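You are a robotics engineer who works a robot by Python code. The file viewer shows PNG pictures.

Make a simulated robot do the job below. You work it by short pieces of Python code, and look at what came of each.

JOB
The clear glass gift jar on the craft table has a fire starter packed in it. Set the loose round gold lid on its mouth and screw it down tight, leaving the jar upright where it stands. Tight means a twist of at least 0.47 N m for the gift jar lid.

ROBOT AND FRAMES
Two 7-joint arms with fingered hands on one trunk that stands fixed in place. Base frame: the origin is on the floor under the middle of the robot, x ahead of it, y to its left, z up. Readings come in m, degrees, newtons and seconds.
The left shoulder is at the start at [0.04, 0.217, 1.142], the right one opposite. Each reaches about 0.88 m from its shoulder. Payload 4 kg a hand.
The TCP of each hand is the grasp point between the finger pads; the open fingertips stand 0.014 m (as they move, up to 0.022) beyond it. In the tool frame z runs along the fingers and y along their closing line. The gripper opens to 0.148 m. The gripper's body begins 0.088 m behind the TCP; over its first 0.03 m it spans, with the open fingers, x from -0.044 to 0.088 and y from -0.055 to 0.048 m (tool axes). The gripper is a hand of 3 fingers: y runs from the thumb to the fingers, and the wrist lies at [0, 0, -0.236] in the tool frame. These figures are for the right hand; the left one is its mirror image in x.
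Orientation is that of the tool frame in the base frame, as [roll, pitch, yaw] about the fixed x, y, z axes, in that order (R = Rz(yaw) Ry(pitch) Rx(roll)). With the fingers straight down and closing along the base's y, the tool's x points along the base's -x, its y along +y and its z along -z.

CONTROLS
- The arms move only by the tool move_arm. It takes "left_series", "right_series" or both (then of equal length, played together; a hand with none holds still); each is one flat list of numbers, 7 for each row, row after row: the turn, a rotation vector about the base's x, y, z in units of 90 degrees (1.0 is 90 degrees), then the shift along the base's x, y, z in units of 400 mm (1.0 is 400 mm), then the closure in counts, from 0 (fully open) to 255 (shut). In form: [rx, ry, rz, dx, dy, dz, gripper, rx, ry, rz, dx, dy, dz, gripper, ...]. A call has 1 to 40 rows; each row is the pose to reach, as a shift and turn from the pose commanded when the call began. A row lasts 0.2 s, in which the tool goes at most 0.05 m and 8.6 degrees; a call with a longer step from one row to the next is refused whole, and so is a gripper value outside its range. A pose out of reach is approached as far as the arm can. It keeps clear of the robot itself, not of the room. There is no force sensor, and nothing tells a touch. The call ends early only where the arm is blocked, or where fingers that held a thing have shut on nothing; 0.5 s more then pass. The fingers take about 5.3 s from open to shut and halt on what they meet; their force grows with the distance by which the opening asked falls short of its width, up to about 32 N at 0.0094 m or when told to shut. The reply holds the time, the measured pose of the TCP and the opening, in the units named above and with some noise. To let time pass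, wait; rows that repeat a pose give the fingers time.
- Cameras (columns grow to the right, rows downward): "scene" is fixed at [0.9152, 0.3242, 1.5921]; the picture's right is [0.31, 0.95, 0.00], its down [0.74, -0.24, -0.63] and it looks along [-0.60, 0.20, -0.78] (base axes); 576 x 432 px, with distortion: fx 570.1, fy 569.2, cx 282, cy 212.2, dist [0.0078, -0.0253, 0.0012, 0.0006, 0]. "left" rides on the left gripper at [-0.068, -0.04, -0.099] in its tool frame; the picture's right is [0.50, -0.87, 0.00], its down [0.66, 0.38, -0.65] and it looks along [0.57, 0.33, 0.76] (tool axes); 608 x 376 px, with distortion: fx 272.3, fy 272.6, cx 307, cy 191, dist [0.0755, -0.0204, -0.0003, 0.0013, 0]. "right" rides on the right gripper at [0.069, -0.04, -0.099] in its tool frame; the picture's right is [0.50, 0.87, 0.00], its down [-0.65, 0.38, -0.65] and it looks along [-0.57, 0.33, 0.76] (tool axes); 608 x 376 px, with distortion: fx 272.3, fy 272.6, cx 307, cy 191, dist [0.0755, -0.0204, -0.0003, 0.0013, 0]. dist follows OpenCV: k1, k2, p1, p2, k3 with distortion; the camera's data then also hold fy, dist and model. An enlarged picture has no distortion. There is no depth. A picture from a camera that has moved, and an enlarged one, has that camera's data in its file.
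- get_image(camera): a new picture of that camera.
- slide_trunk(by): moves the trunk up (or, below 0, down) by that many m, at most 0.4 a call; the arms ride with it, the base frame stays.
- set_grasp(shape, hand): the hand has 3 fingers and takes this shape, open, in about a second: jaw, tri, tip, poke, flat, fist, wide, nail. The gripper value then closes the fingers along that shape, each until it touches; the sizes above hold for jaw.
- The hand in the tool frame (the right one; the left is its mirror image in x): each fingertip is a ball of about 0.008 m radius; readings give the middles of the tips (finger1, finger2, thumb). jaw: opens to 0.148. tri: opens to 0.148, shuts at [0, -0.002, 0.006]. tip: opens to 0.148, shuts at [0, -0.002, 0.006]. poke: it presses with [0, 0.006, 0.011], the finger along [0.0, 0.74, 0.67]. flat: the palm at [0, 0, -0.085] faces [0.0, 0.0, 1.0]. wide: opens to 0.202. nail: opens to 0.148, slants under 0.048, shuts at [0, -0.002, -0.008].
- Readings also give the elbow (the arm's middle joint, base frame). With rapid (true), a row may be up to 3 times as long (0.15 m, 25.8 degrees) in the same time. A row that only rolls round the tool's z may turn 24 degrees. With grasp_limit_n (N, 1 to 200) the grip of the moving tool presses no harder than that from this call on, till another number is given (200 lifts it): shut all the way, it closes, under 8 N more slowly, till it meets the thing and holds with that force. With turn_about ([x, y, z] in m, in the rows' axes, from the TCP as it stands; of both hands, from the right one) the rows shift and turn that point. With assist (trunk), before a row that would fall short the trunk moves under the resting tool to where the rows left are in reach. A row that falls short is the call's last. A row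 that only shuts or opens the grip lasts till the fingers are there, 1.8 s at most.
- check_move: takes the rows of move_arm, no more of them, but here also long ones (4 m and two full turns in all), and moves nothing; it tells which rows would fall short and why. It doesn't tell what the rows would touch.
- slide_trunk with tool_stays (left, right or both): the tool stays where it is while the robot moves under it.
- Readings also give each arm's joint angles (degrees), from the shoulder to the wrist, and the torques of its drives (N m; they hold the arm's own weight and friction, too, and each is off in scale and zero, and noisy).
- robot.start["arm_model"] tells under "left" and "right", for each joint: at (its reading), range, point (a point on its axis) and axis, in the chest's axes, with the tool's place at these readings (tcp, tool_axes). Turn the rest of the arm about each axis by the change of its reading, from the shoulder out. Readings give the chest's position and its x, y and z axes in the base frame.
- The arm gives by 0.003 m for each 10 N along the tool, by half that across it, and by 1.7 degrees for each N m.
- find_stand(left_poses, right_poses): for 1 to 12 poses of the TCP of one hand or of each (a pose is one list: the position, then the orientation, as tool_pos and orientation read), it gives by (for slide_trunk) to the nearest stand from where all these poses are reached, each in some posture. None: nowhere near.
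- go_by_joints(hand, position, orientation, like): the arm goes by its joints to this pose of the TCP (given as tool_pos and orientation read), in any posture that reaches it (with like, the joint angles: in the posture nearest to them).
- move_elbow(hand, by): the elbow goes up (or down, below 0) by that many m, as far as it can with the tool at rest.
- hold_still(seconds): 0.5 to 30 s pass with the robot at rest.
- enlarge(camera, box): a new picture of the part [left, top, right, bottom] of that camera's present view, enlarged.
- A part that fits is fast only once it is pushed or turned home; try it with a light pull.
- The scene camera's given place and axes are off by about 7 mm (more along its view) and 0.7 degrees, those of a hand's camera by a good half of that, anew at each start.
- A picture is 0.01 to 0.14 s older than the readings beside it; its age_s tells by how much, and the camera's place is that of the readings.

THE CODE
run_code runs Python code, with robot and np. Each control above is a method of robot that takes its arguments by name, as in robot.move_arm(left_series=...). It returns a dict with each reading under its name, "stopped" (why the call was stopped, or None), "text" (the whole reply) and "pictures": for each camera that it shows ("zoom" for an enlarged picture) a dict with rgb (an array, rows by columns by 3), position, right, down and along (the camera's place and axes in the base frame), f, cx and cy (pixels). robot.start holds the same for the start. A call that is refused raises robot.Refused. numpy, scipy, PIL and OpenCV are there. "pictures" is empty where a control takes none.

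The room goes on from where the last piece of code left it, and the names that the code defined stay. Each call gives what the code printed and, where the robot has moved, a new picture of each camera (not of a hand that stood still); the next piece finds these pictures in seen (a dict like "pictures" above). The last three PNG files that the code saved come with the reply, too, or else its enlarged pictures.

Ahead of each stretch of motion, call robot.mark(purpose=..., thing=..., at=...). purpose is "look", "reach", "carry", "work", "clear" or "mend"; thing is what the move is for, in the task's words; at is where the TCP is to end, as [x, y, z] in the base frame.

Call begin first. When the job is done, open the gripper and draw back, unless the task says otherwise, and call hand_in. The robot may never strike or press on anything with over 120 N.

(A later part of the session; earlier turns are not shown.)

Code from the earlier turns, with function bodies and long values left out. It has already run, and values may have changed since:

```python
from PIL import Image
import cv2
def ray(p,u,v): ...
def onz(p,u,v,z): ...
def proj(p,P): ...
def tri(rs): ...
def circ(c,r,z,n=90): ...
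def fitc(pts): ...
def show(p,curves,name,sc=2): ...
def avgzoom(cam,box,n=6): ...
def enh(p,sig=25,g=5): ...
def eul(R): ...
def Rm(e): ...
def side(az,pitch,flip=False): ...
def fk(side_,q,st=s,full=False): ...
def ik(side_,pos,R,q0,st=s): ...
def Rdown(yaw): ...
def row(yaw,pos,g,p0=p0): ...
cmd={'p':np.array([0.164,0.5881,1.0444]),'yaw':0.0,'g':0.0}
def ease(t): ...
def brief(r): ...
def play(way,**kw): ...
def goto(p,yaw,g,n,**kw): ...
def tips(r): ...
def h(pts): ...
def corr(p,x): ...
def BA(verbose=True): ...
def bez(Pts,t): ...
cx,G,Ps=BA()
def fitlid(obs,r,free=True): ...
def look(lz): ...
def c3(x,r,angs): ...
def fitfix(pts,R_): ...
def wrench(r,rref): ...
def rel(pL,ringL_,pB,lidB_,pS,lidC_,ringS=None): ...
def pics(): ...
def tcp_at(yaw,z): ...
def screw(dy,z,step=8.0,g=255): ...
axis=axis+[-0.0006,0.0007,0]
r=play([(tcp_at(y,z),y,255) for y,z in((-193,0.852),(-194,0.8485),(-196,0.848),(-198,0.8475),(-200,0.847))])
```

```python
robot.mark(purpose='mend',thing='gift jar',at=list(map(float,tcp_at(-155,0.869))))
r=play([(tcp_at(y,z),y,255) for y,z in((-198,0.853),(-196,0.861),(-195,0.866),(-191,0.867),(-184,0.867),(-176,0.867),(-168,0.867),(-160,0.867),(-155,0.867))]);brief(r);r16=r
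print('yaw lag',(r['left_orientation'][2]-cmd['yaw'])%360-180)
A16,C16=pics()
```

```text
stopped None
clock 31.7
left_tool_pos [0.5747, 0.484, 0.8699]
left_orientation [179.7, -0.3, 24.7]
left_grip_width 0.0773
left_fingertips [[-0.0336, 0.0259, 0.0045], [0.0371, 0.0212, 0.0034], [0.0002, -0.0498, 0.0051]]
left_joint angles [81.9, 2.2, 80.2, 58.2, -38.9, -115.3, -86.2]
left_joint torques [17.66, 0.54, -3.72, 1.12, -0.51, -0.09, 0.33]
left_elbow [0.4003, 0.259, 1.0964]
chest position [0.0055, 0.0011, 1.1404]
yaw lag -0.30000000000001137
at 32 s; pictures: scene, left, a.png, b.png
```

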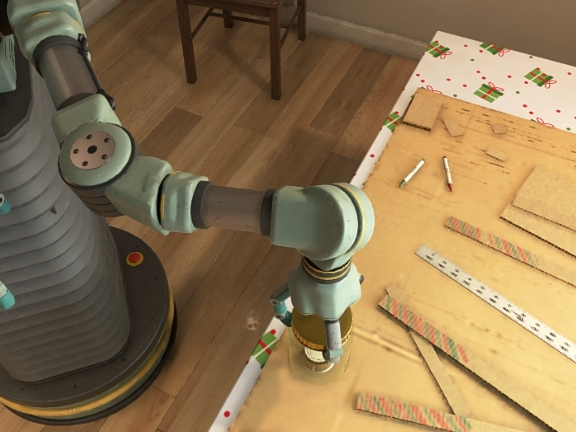

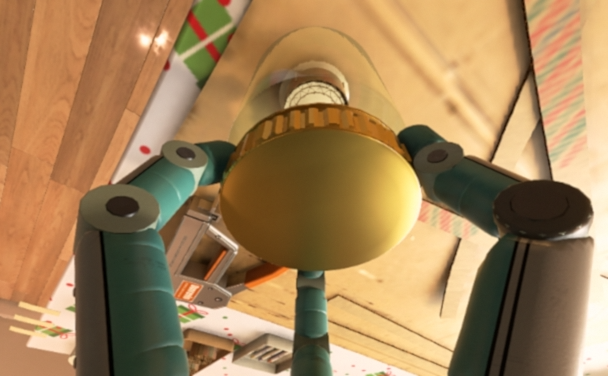

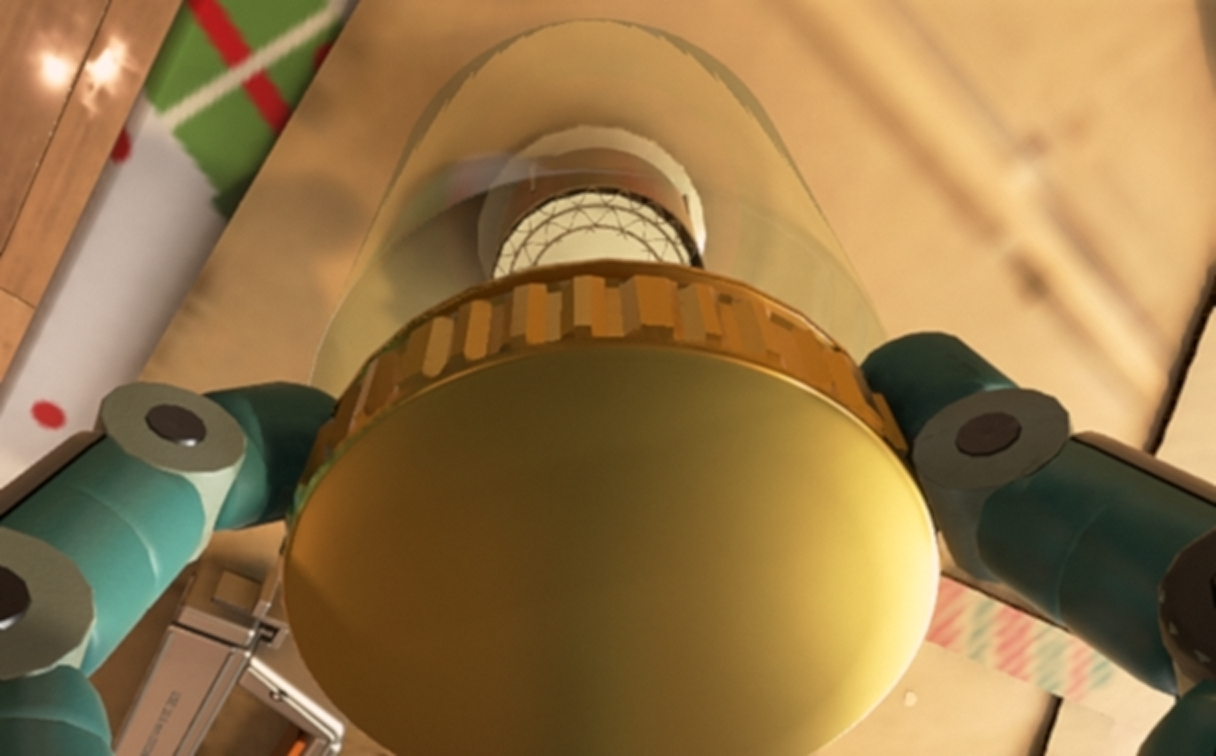

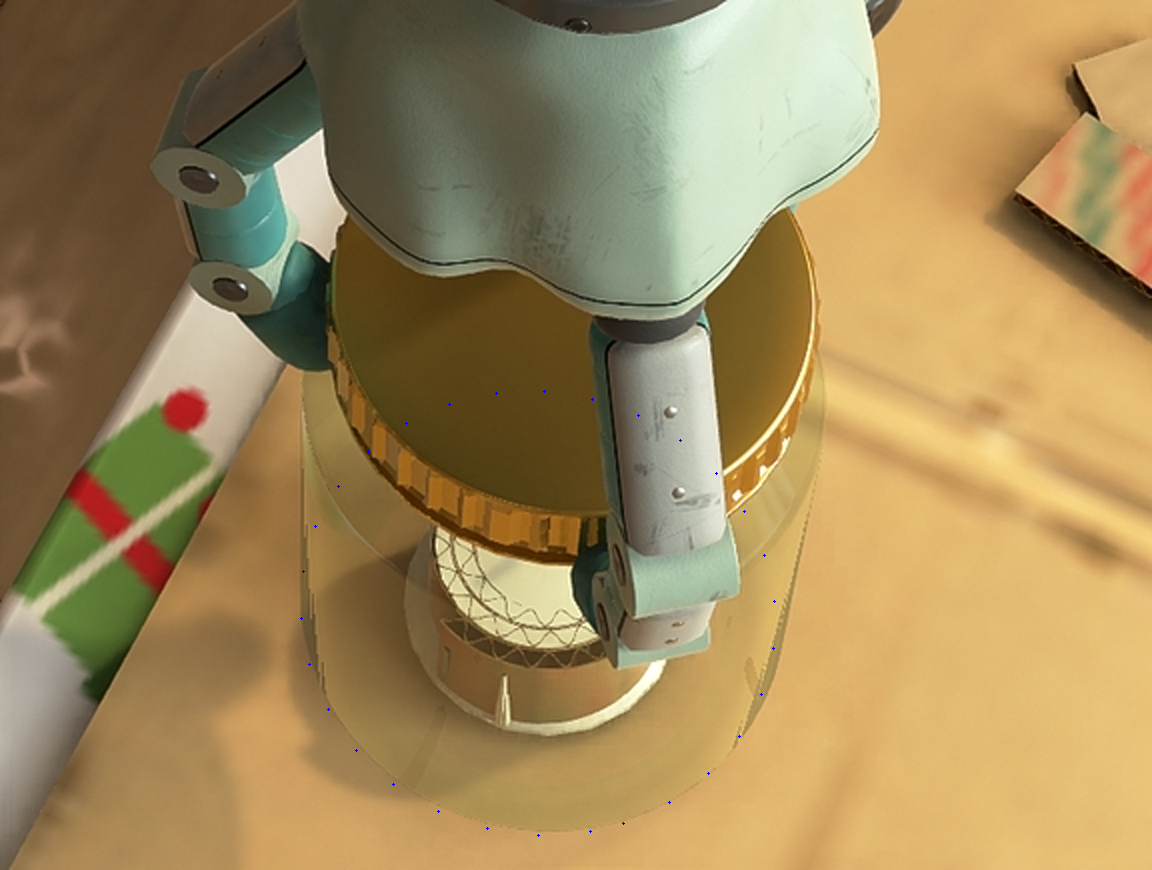

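```python
pc=np.array([0.573,0.4892,0.904])
robot.mark(purpose='reach',thing='gold lid',at=list(map(float,pc)))
p0=cmd['p'].copy()
r=play([(p0,-155,75),((p0+[*pc[:2],0.885])/2,-155,75),([*pc[:2],0.892],-155,75),([*pc[:2],0.902],-155,80),(pc,-155,88),(pc,-155,158)]);brief(r);r17=r
print('yaw lag',(r['left_orientation'][2]-cmd['yaw'])%360-180)
A17,C17=pics()
```

```text
stopped None
clock 35.5
left_tool_pos [0.5724, 0.4885, 0.9041]
left_orientation [179.9, 0.2, 25.0]
left_grip_width 0.0555
left_fingertips [[-0.0299, 0.0182, 0.0062], [0.0317, 0.0181, 0.0062], [-0.0009, -0.0357, 0.0063]]
left_joint angles [85.5, 2.5, 79.9, 58.6, -40.2, -118.8, -84.9]
left_joint torques [20.15, -0.79, -4.97, 0.72, -0.06, -0.11, 0.18]
left_elbow [0.4039, 0.2606, 1.1179]
chest position [0.0062, 0.0022, 1.1417]
yaw lag 0.0
at 36 s; pictures: scene, left, a.png, b.png
```

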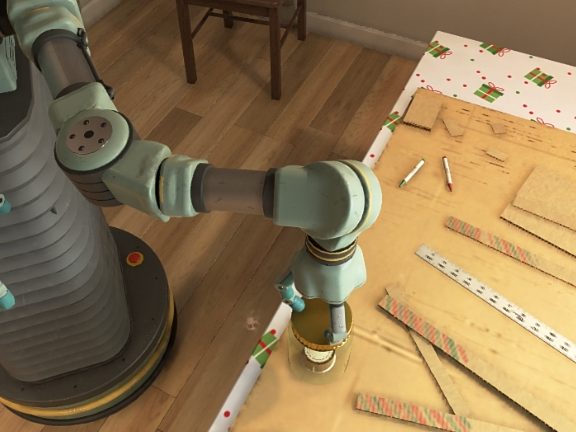

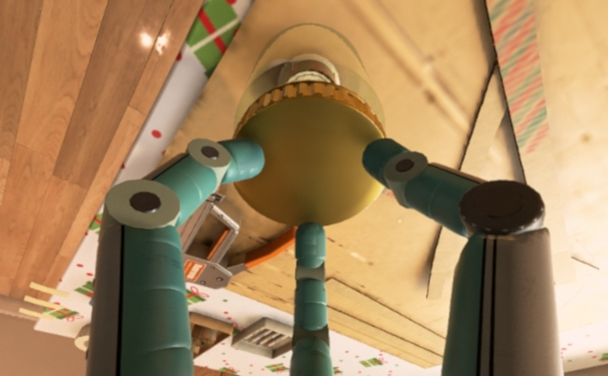

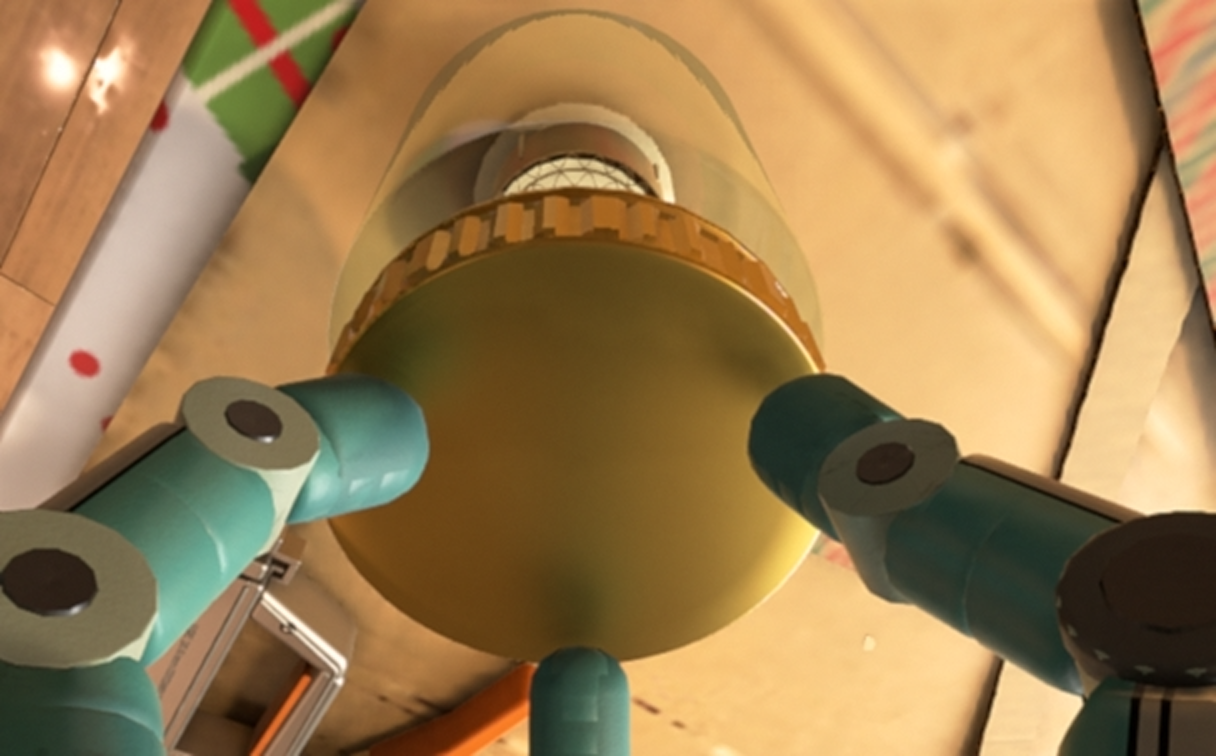

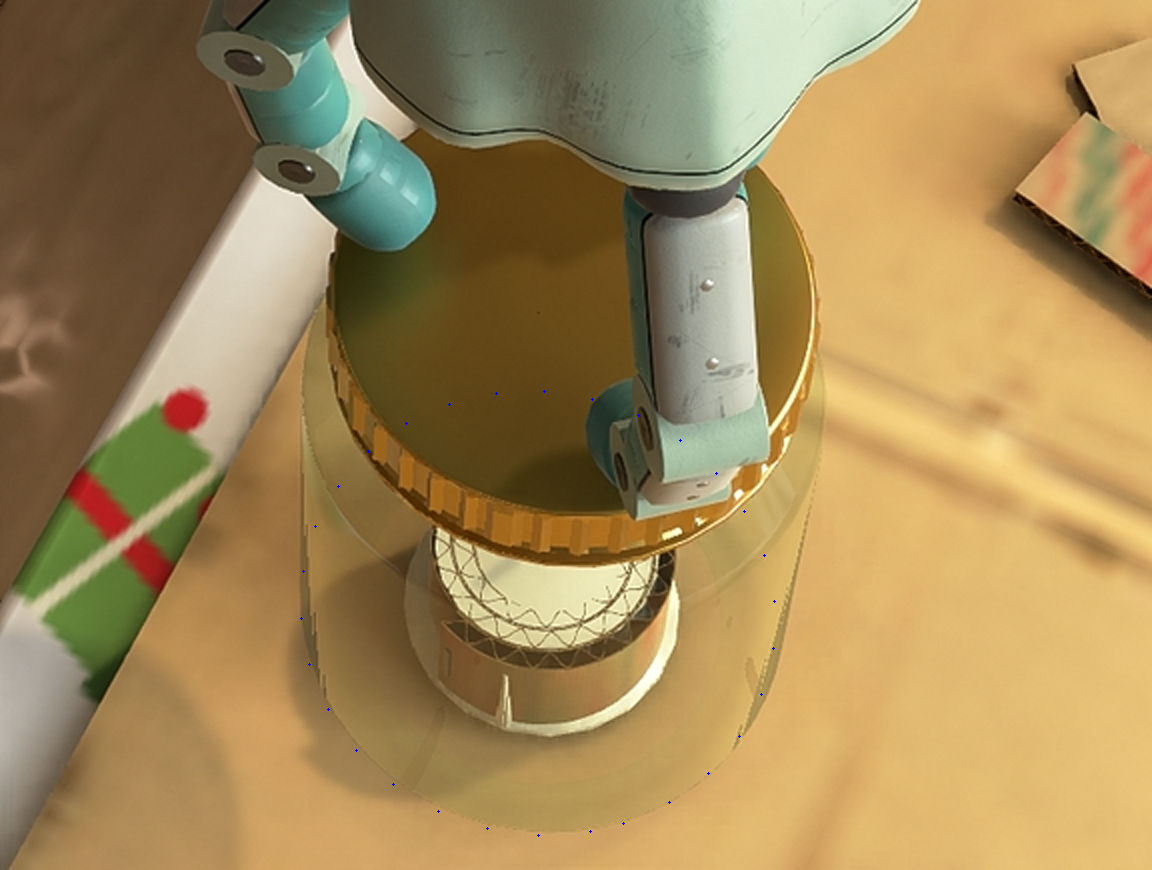

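```python
Cref=avgzoom('scene',[275,300,371,385],3)
robot.mark(purpose='work',thing='gold lid',at=[0.573,0.4892,0.895])
r=play([([*pc[:2],z],-155,147) for z in (0.902,0.898,0.894,0.889,0.884,0.879)]);brief(r);r18=r
A18,C18=pics()
```

```text
stopped None
clock 37.3
left_tool_pos [0.5727, 0.4867, 0.8983]
left_orientation [179.3, -0.7, 25.2]
left_grip_width 0.0641
left_fingertips [[-0.0342, 0.0182, 0.0042], [0.0343, 0.0193, 0.0049], [-0.0003, -0.0403, 0.0063]]
left_joint angles [84.7, 3.2, 80.1, 57.4, -39.4, -117.7, -84.8]
left_joint torques [2.63, -1.59, 2.96, -1.35, -0.33, -0.1, 0.23]
left_elbow [0.4044, 0.2677, 1.1116]
chest position [0.0011, -0.0005, 1.1414]
at 37 s; pictures: scene, left, a.png, b.png
```

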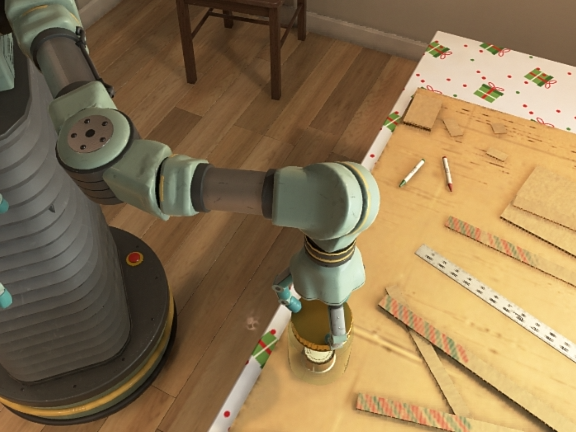

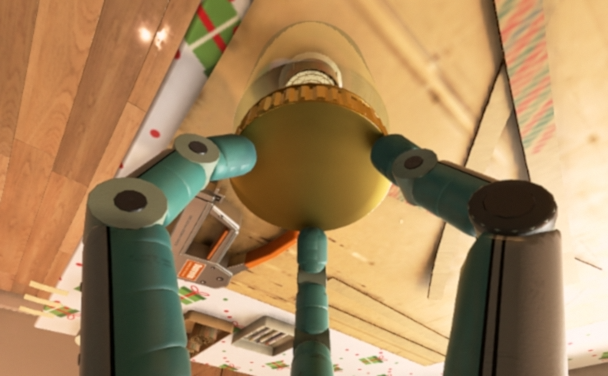

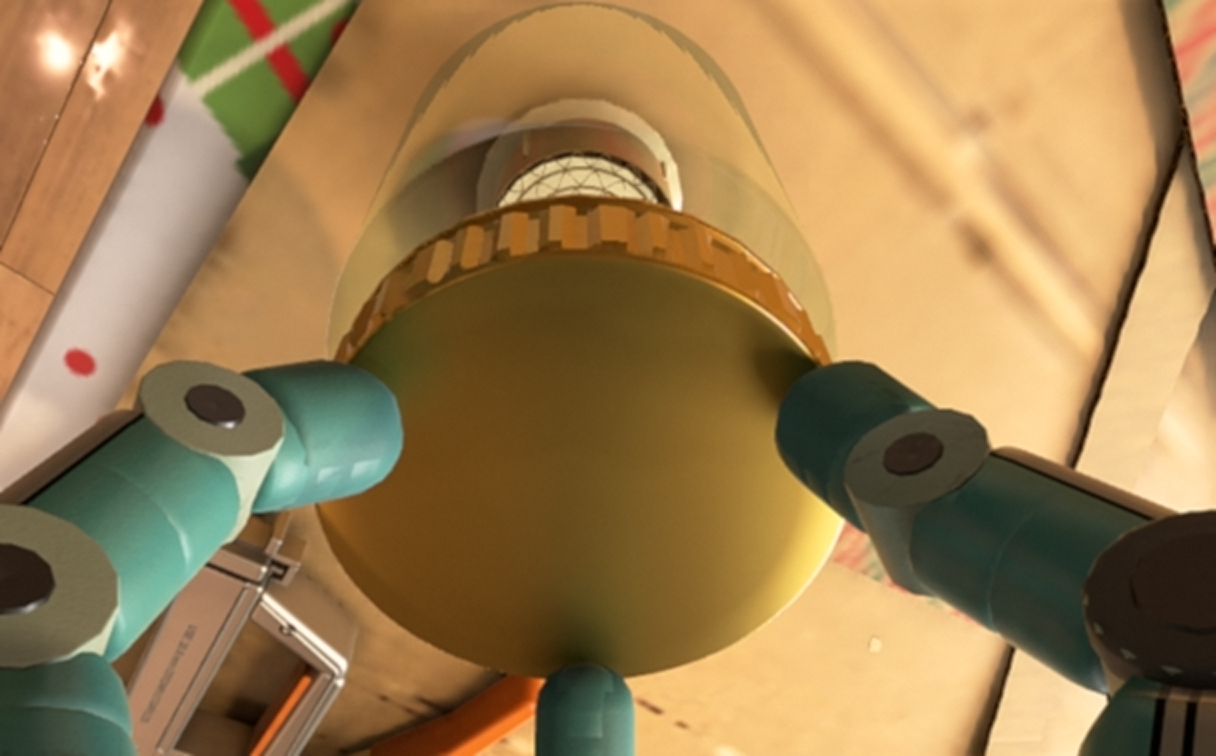

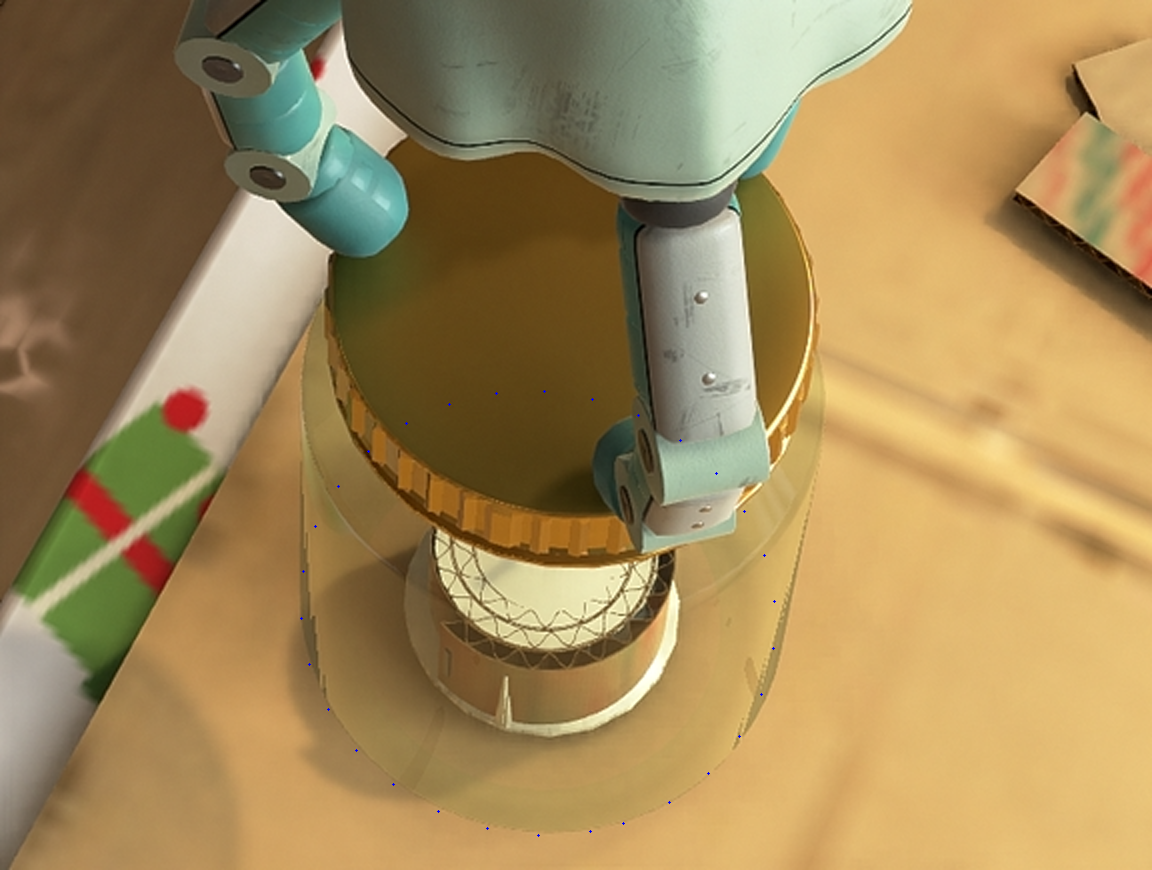

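```python
robot.mark(purpose='work',thing='gold lid',at=[0.573,0.4892,0.897])
r=play([([*pc[:2],z],y,147) for y,z in ((-155,0.875),(-155,0.871),(-157,0.868),(-160,0.868),(-163,0.868),(-166,0.868),(-169,0.868))]);brief(r);r19=r
print('yaw lag',(r['left_orientation'][2]-cmd['yaw'])%360-180)
A19,C19=pics()
```

```text
stopped None
clock 39.3
left_tool_pos [0.5732, 0.4867, 0.8988]
left_orientation [178.8, -0.6, 11.9]
left_grip_width 0.062
left_fingertips [[-0.0315, 0.0246, 0.0053], [0.034, 0.018, 0.0062], [-0.0003, -0.0403, 0.0063]]
left_joint angles [84.1, 4.5, 78.8, 55.3, -36.4, -119.5, -95.7]
left_joint torques [-10.16, -3.43, 7.03, -2.84, -0.6, -0.35, -0.28]
left_elbow [0.4023, 0.2717, 1.1108]
chest position [-0.0014, -0.0039, 1.1404]
yaw lag 0.9000000000000057
at 39 s; pictures: scene, left, a.png, b.png
```

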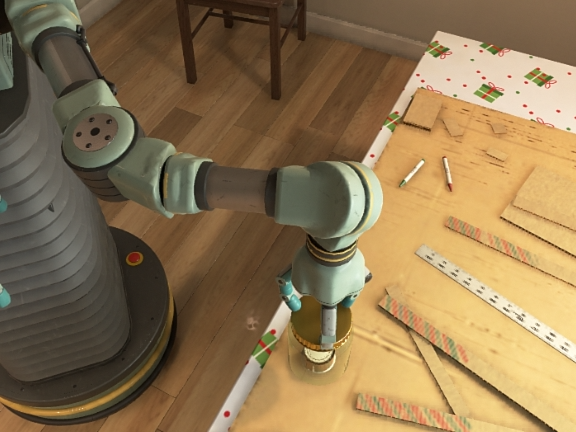

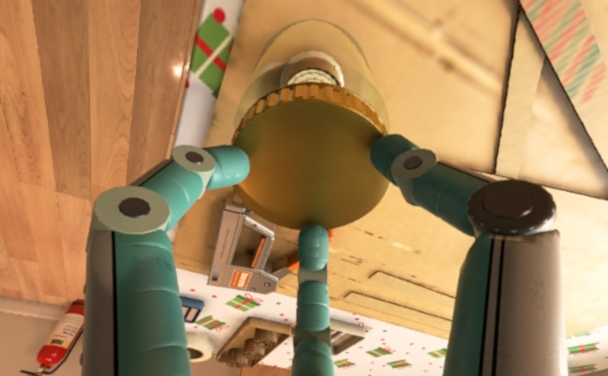

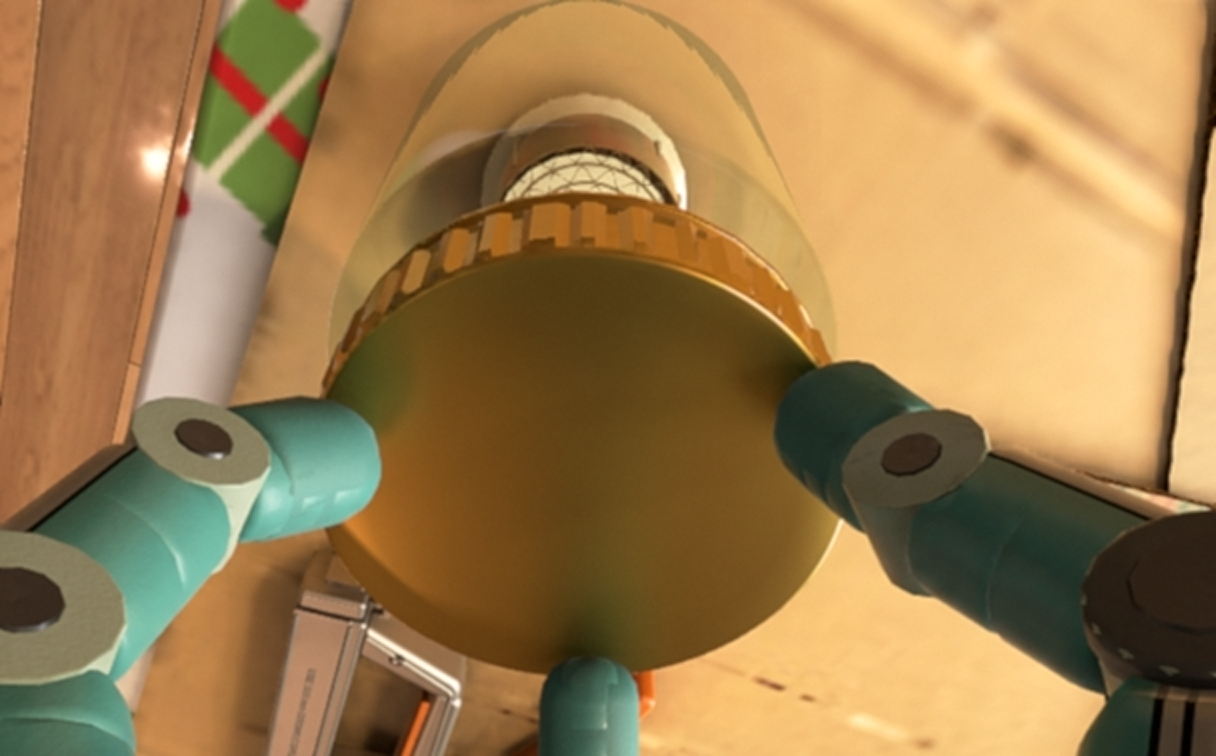

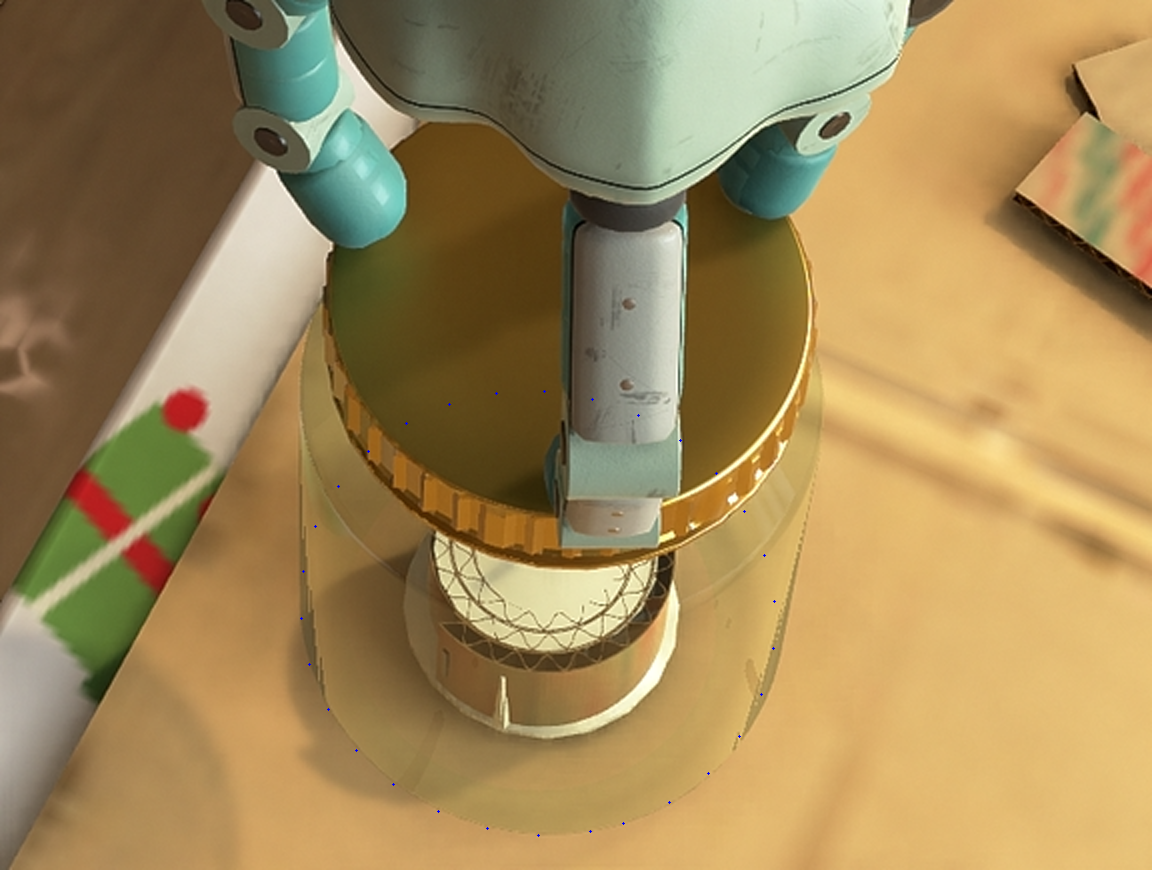

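```python
def unwrap(p,c,a0,a1,R_=0.0437,z0=0.860,z1=0.886):
    a=np.radians(np.arange(a0,a1,0.1));z=np.linspace(z1,z0,130)
    AA,ZZ=np.meshgrid(a,z);uv=proj(p,np.c_[c[0]+R_*np.cos(AA.ravel()),c[1]+R_*np.sin(AA.ravel()),ZZ.ravel()]).astype(np.float32)
    return cv2.remap(p['rgb'],uv[:,0].reshape(AA.shape),uv[:,1].reshape(AA.shape),cv2.INTER_CUBIC)
jc=(0.5725,0.4882)
im=np.vstack([unwrap(corr(p,cx['S']),jc,-100,20) for p in (C16,C17,C18,C19)])
Image.fromarray(im).save('a.png')
im=np.vstack([unwrap(corr(p,cx['L']),jc,110,230) for p in (A16,A17,A18,A19)])
Image.fromarray(im).save('b.png')
show(robot.enlarge(camera='scene',box=[275,280,371,352])['pictures']['zoom'],[],'c.png')
```

```text
at 39 s; pictures: a.png, b.png, c.png
```

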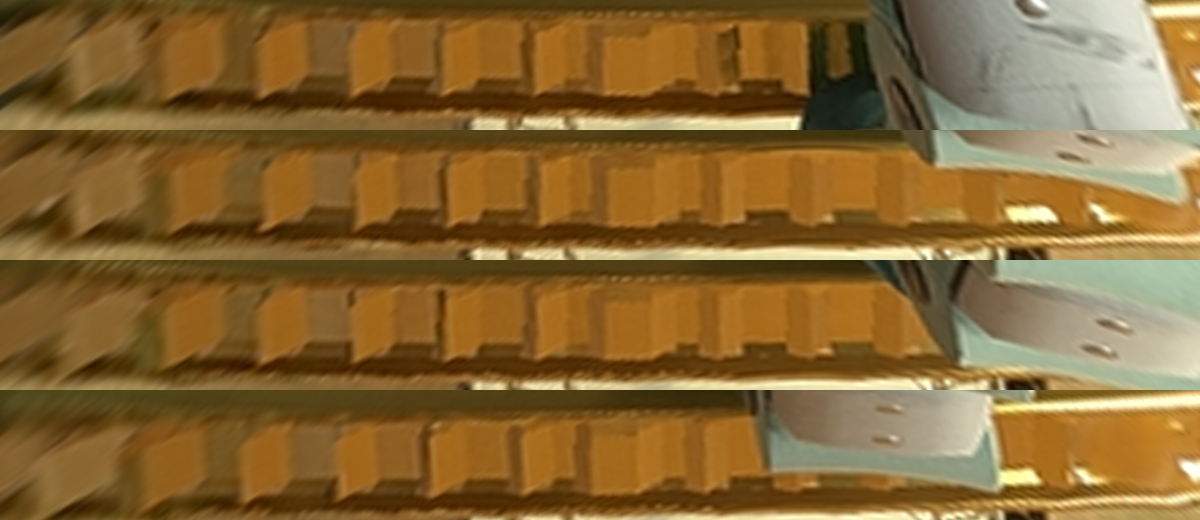

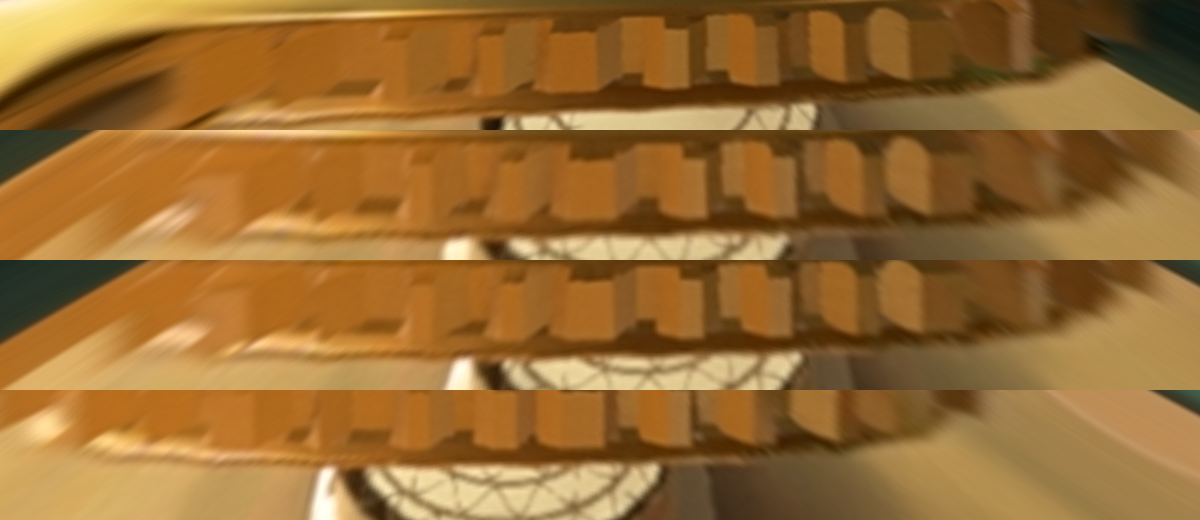

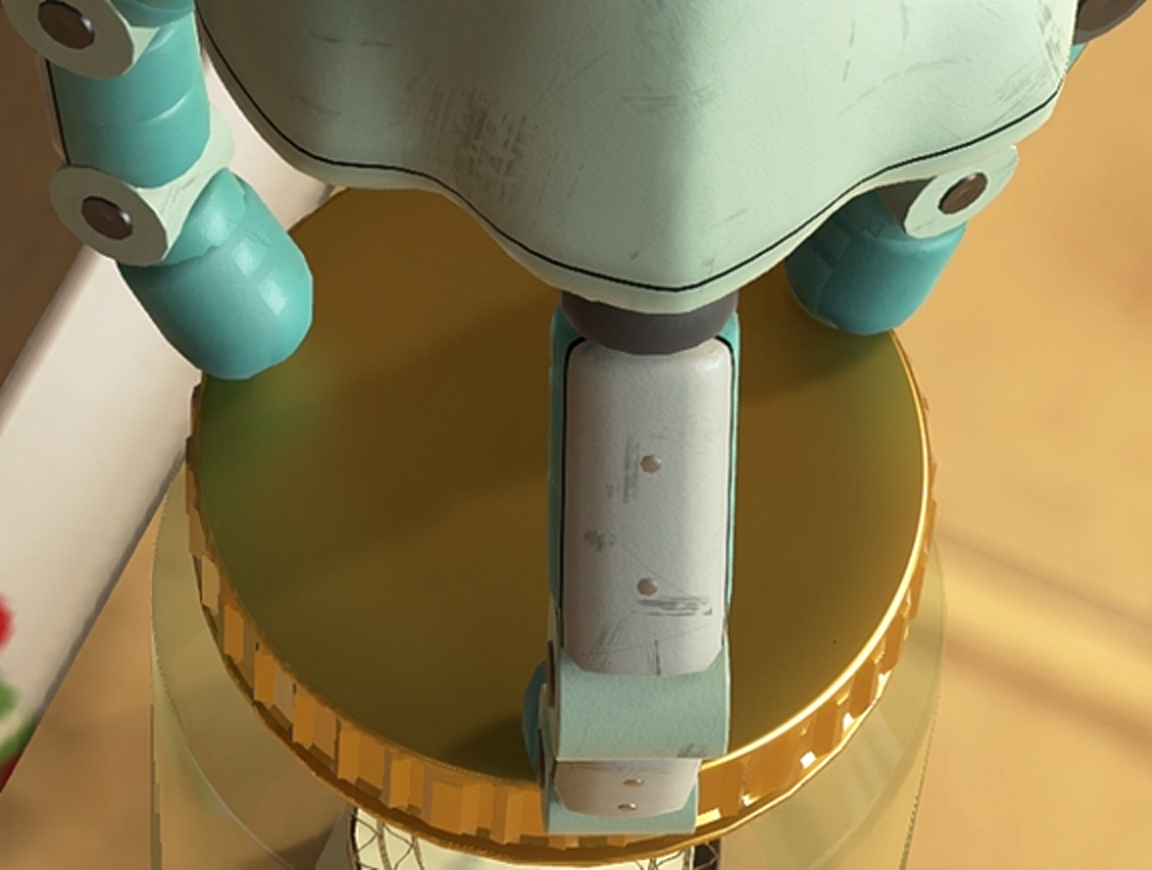

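```python
robot.mark(purpose='work',thing='gold lid',at=[0.573,0.4892,0.897])
r=play([([*pc[:2],z],y,147) for y,z in ((-171.5,0.868),(-174,0.868))]);brief(r);r20=r
print('yaw lag',(r['left_orientation'][2]-cmd['yaw'])%360-180)
A20,C20=pics()
im=np.vstack([unwrap(corr(p,cx['S']),jc,-100,20) for p in (C18,C19,C20)]+[unwrap(corr(p,cx['S']),jc,-100,20,0.0235,0.757,0.785) for p in (C18,C19,C20)])
Image.fromarray(im).save('c.png')
```

```text
stopped None
clock 40.4
left_tool_pos [0.5729, 0.4854, 0.8995]
left_orientation [179.0, -0.5, 7.3]
left_grip_width 0.063
left_fingertips [[-0.0296, 0.0244, 0.0054], [0.0314, 0.0204, 0.0049], [-0.0002, -0.0404, 0.0064]]
left_joint angles [83.8, 4.5, 78.1, 54.9, -35.6, -120.2, -99.4]
left_joint torques [-9.72, -1.64, 6.29, -2.38, -1.06, -0.47, -0.43]
left_elbow [0.3974, 0.2772, 1.1075]
chest position [-0.0012, -0.0055, 1.1416]
yaw lag 1.3000000000000114
at 40 s; pictures: scene, left, a.png, b.png, c.png
```

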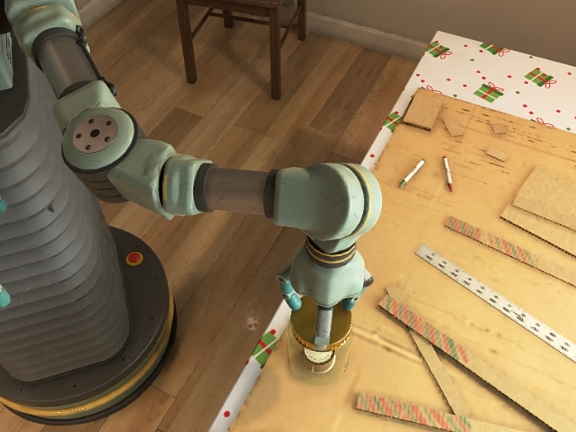

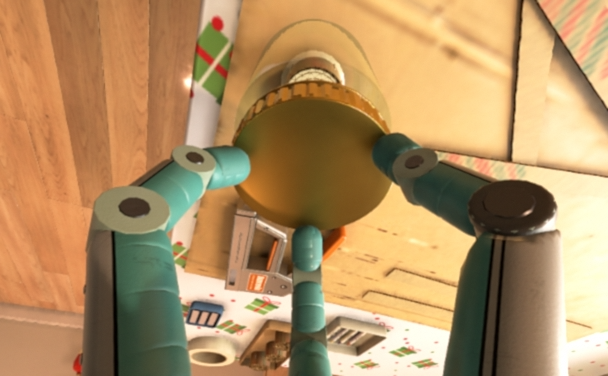

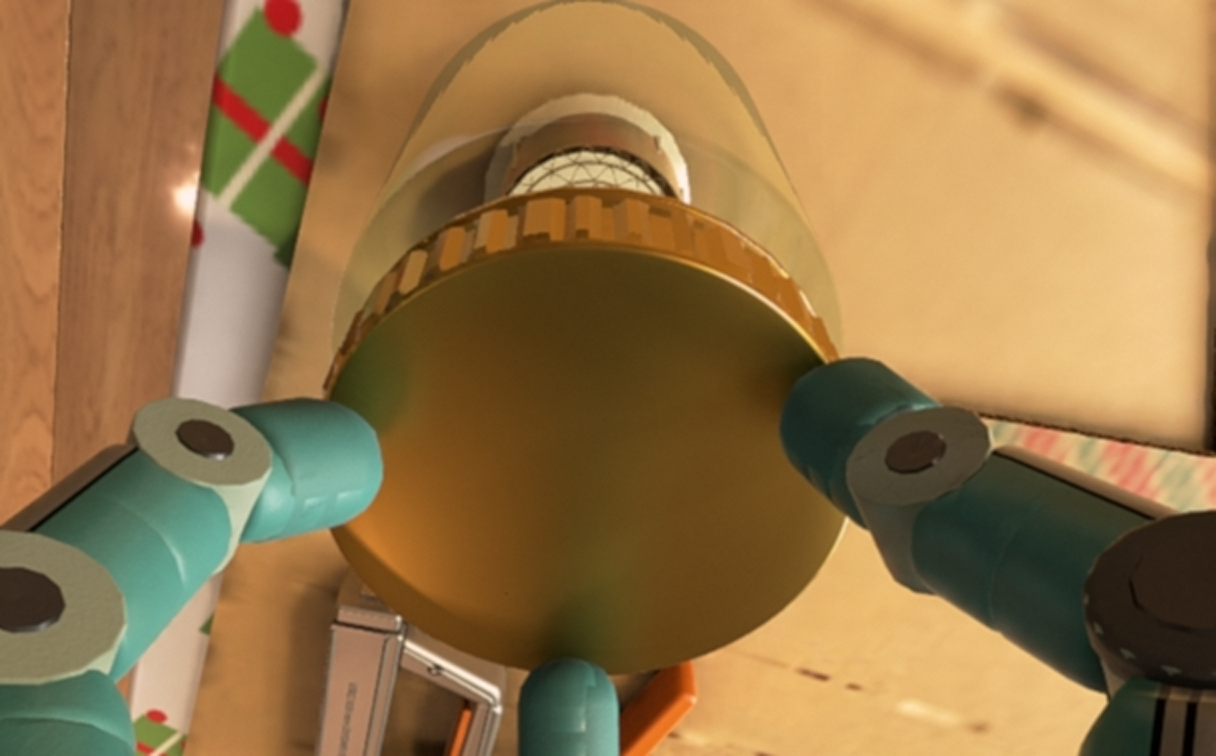

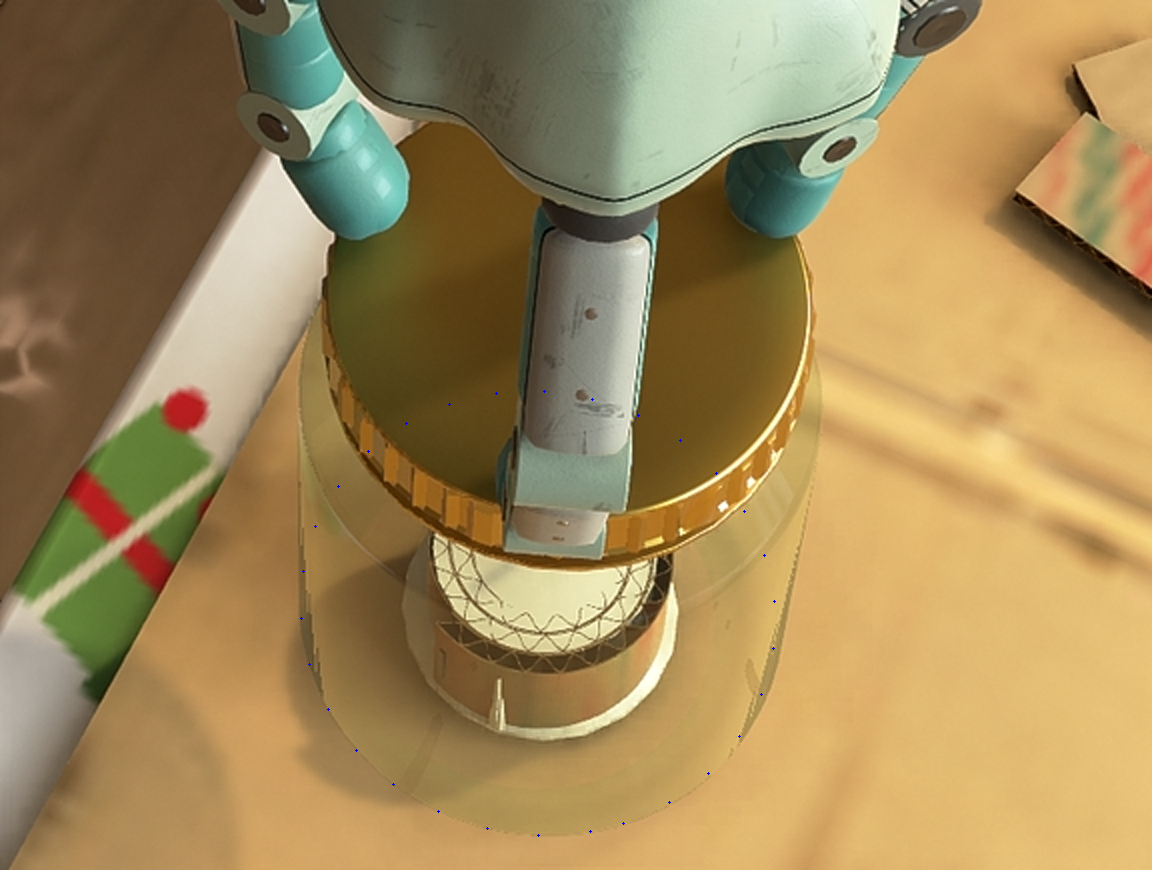

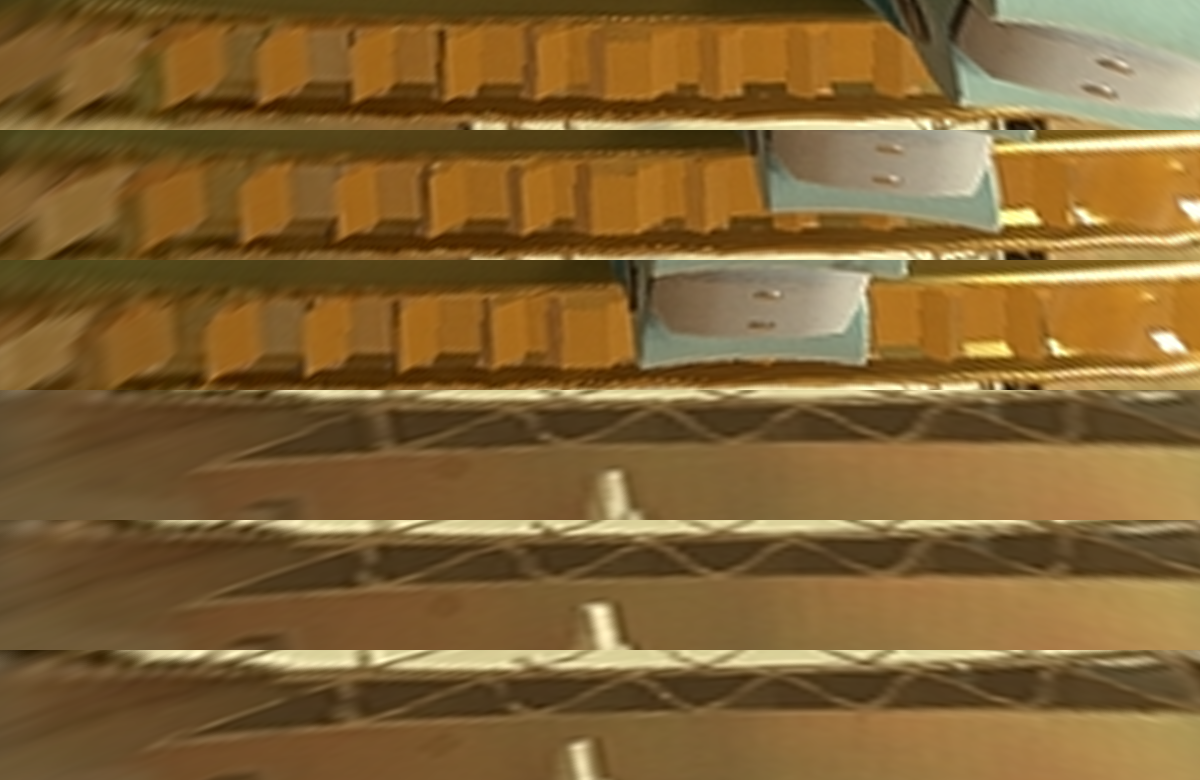

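```python
robot.mark(purpose='work',thing='gold lid',at=[0.573,0.4892,0.897])
r=play([([*pc[:2],z],y,147) for y,z in ((-176,0.868),(-178,0.868),(-180,0.868))]);brief(r);r21=r
print('yaw lag',(r['left_orientation'][2]-cmd['yaw'])%360-180)
A21,C21=pics()
im=np.vstack([unwrap(corr(p,cx['S']),jc,-100,20) for p in (C19,C20,C21)]+[unwrap(corr(p,cx['S']),jc,-100,20,0.0235,0.757,0.785) for p in (C19,C20,C21)])
Image.fromarray(im).save('c.png')
```

```text
stopped None
clock 41.6
left_tool_pos [0.5723, 0.4843, 0.8997]
left_orientation [179.0, -0.3, 1.5]
left_grip_width 0.0619
left_fingertips [[-0.0333, 0.0204, 0.0064], [0.032, 0.0201, 0.0057], [-0.0002, -0.0404, 0.0064]]
left_joint angles [83.9, 4.4, 78.5, 54.7, -36.5, -119.7, -105.6]
left_joint torques [-10.2, -0.93, 6.02, -1.44, -1.02, -0.03, -0.53]
left_elbow [0.4017, 0.2727, 1.1107]
chest position [-0.0009, -0.0048, 1.1415]
yaw lag 1.5
at 42 s; pictures: scene, left, a.png, b.png, c.png
```

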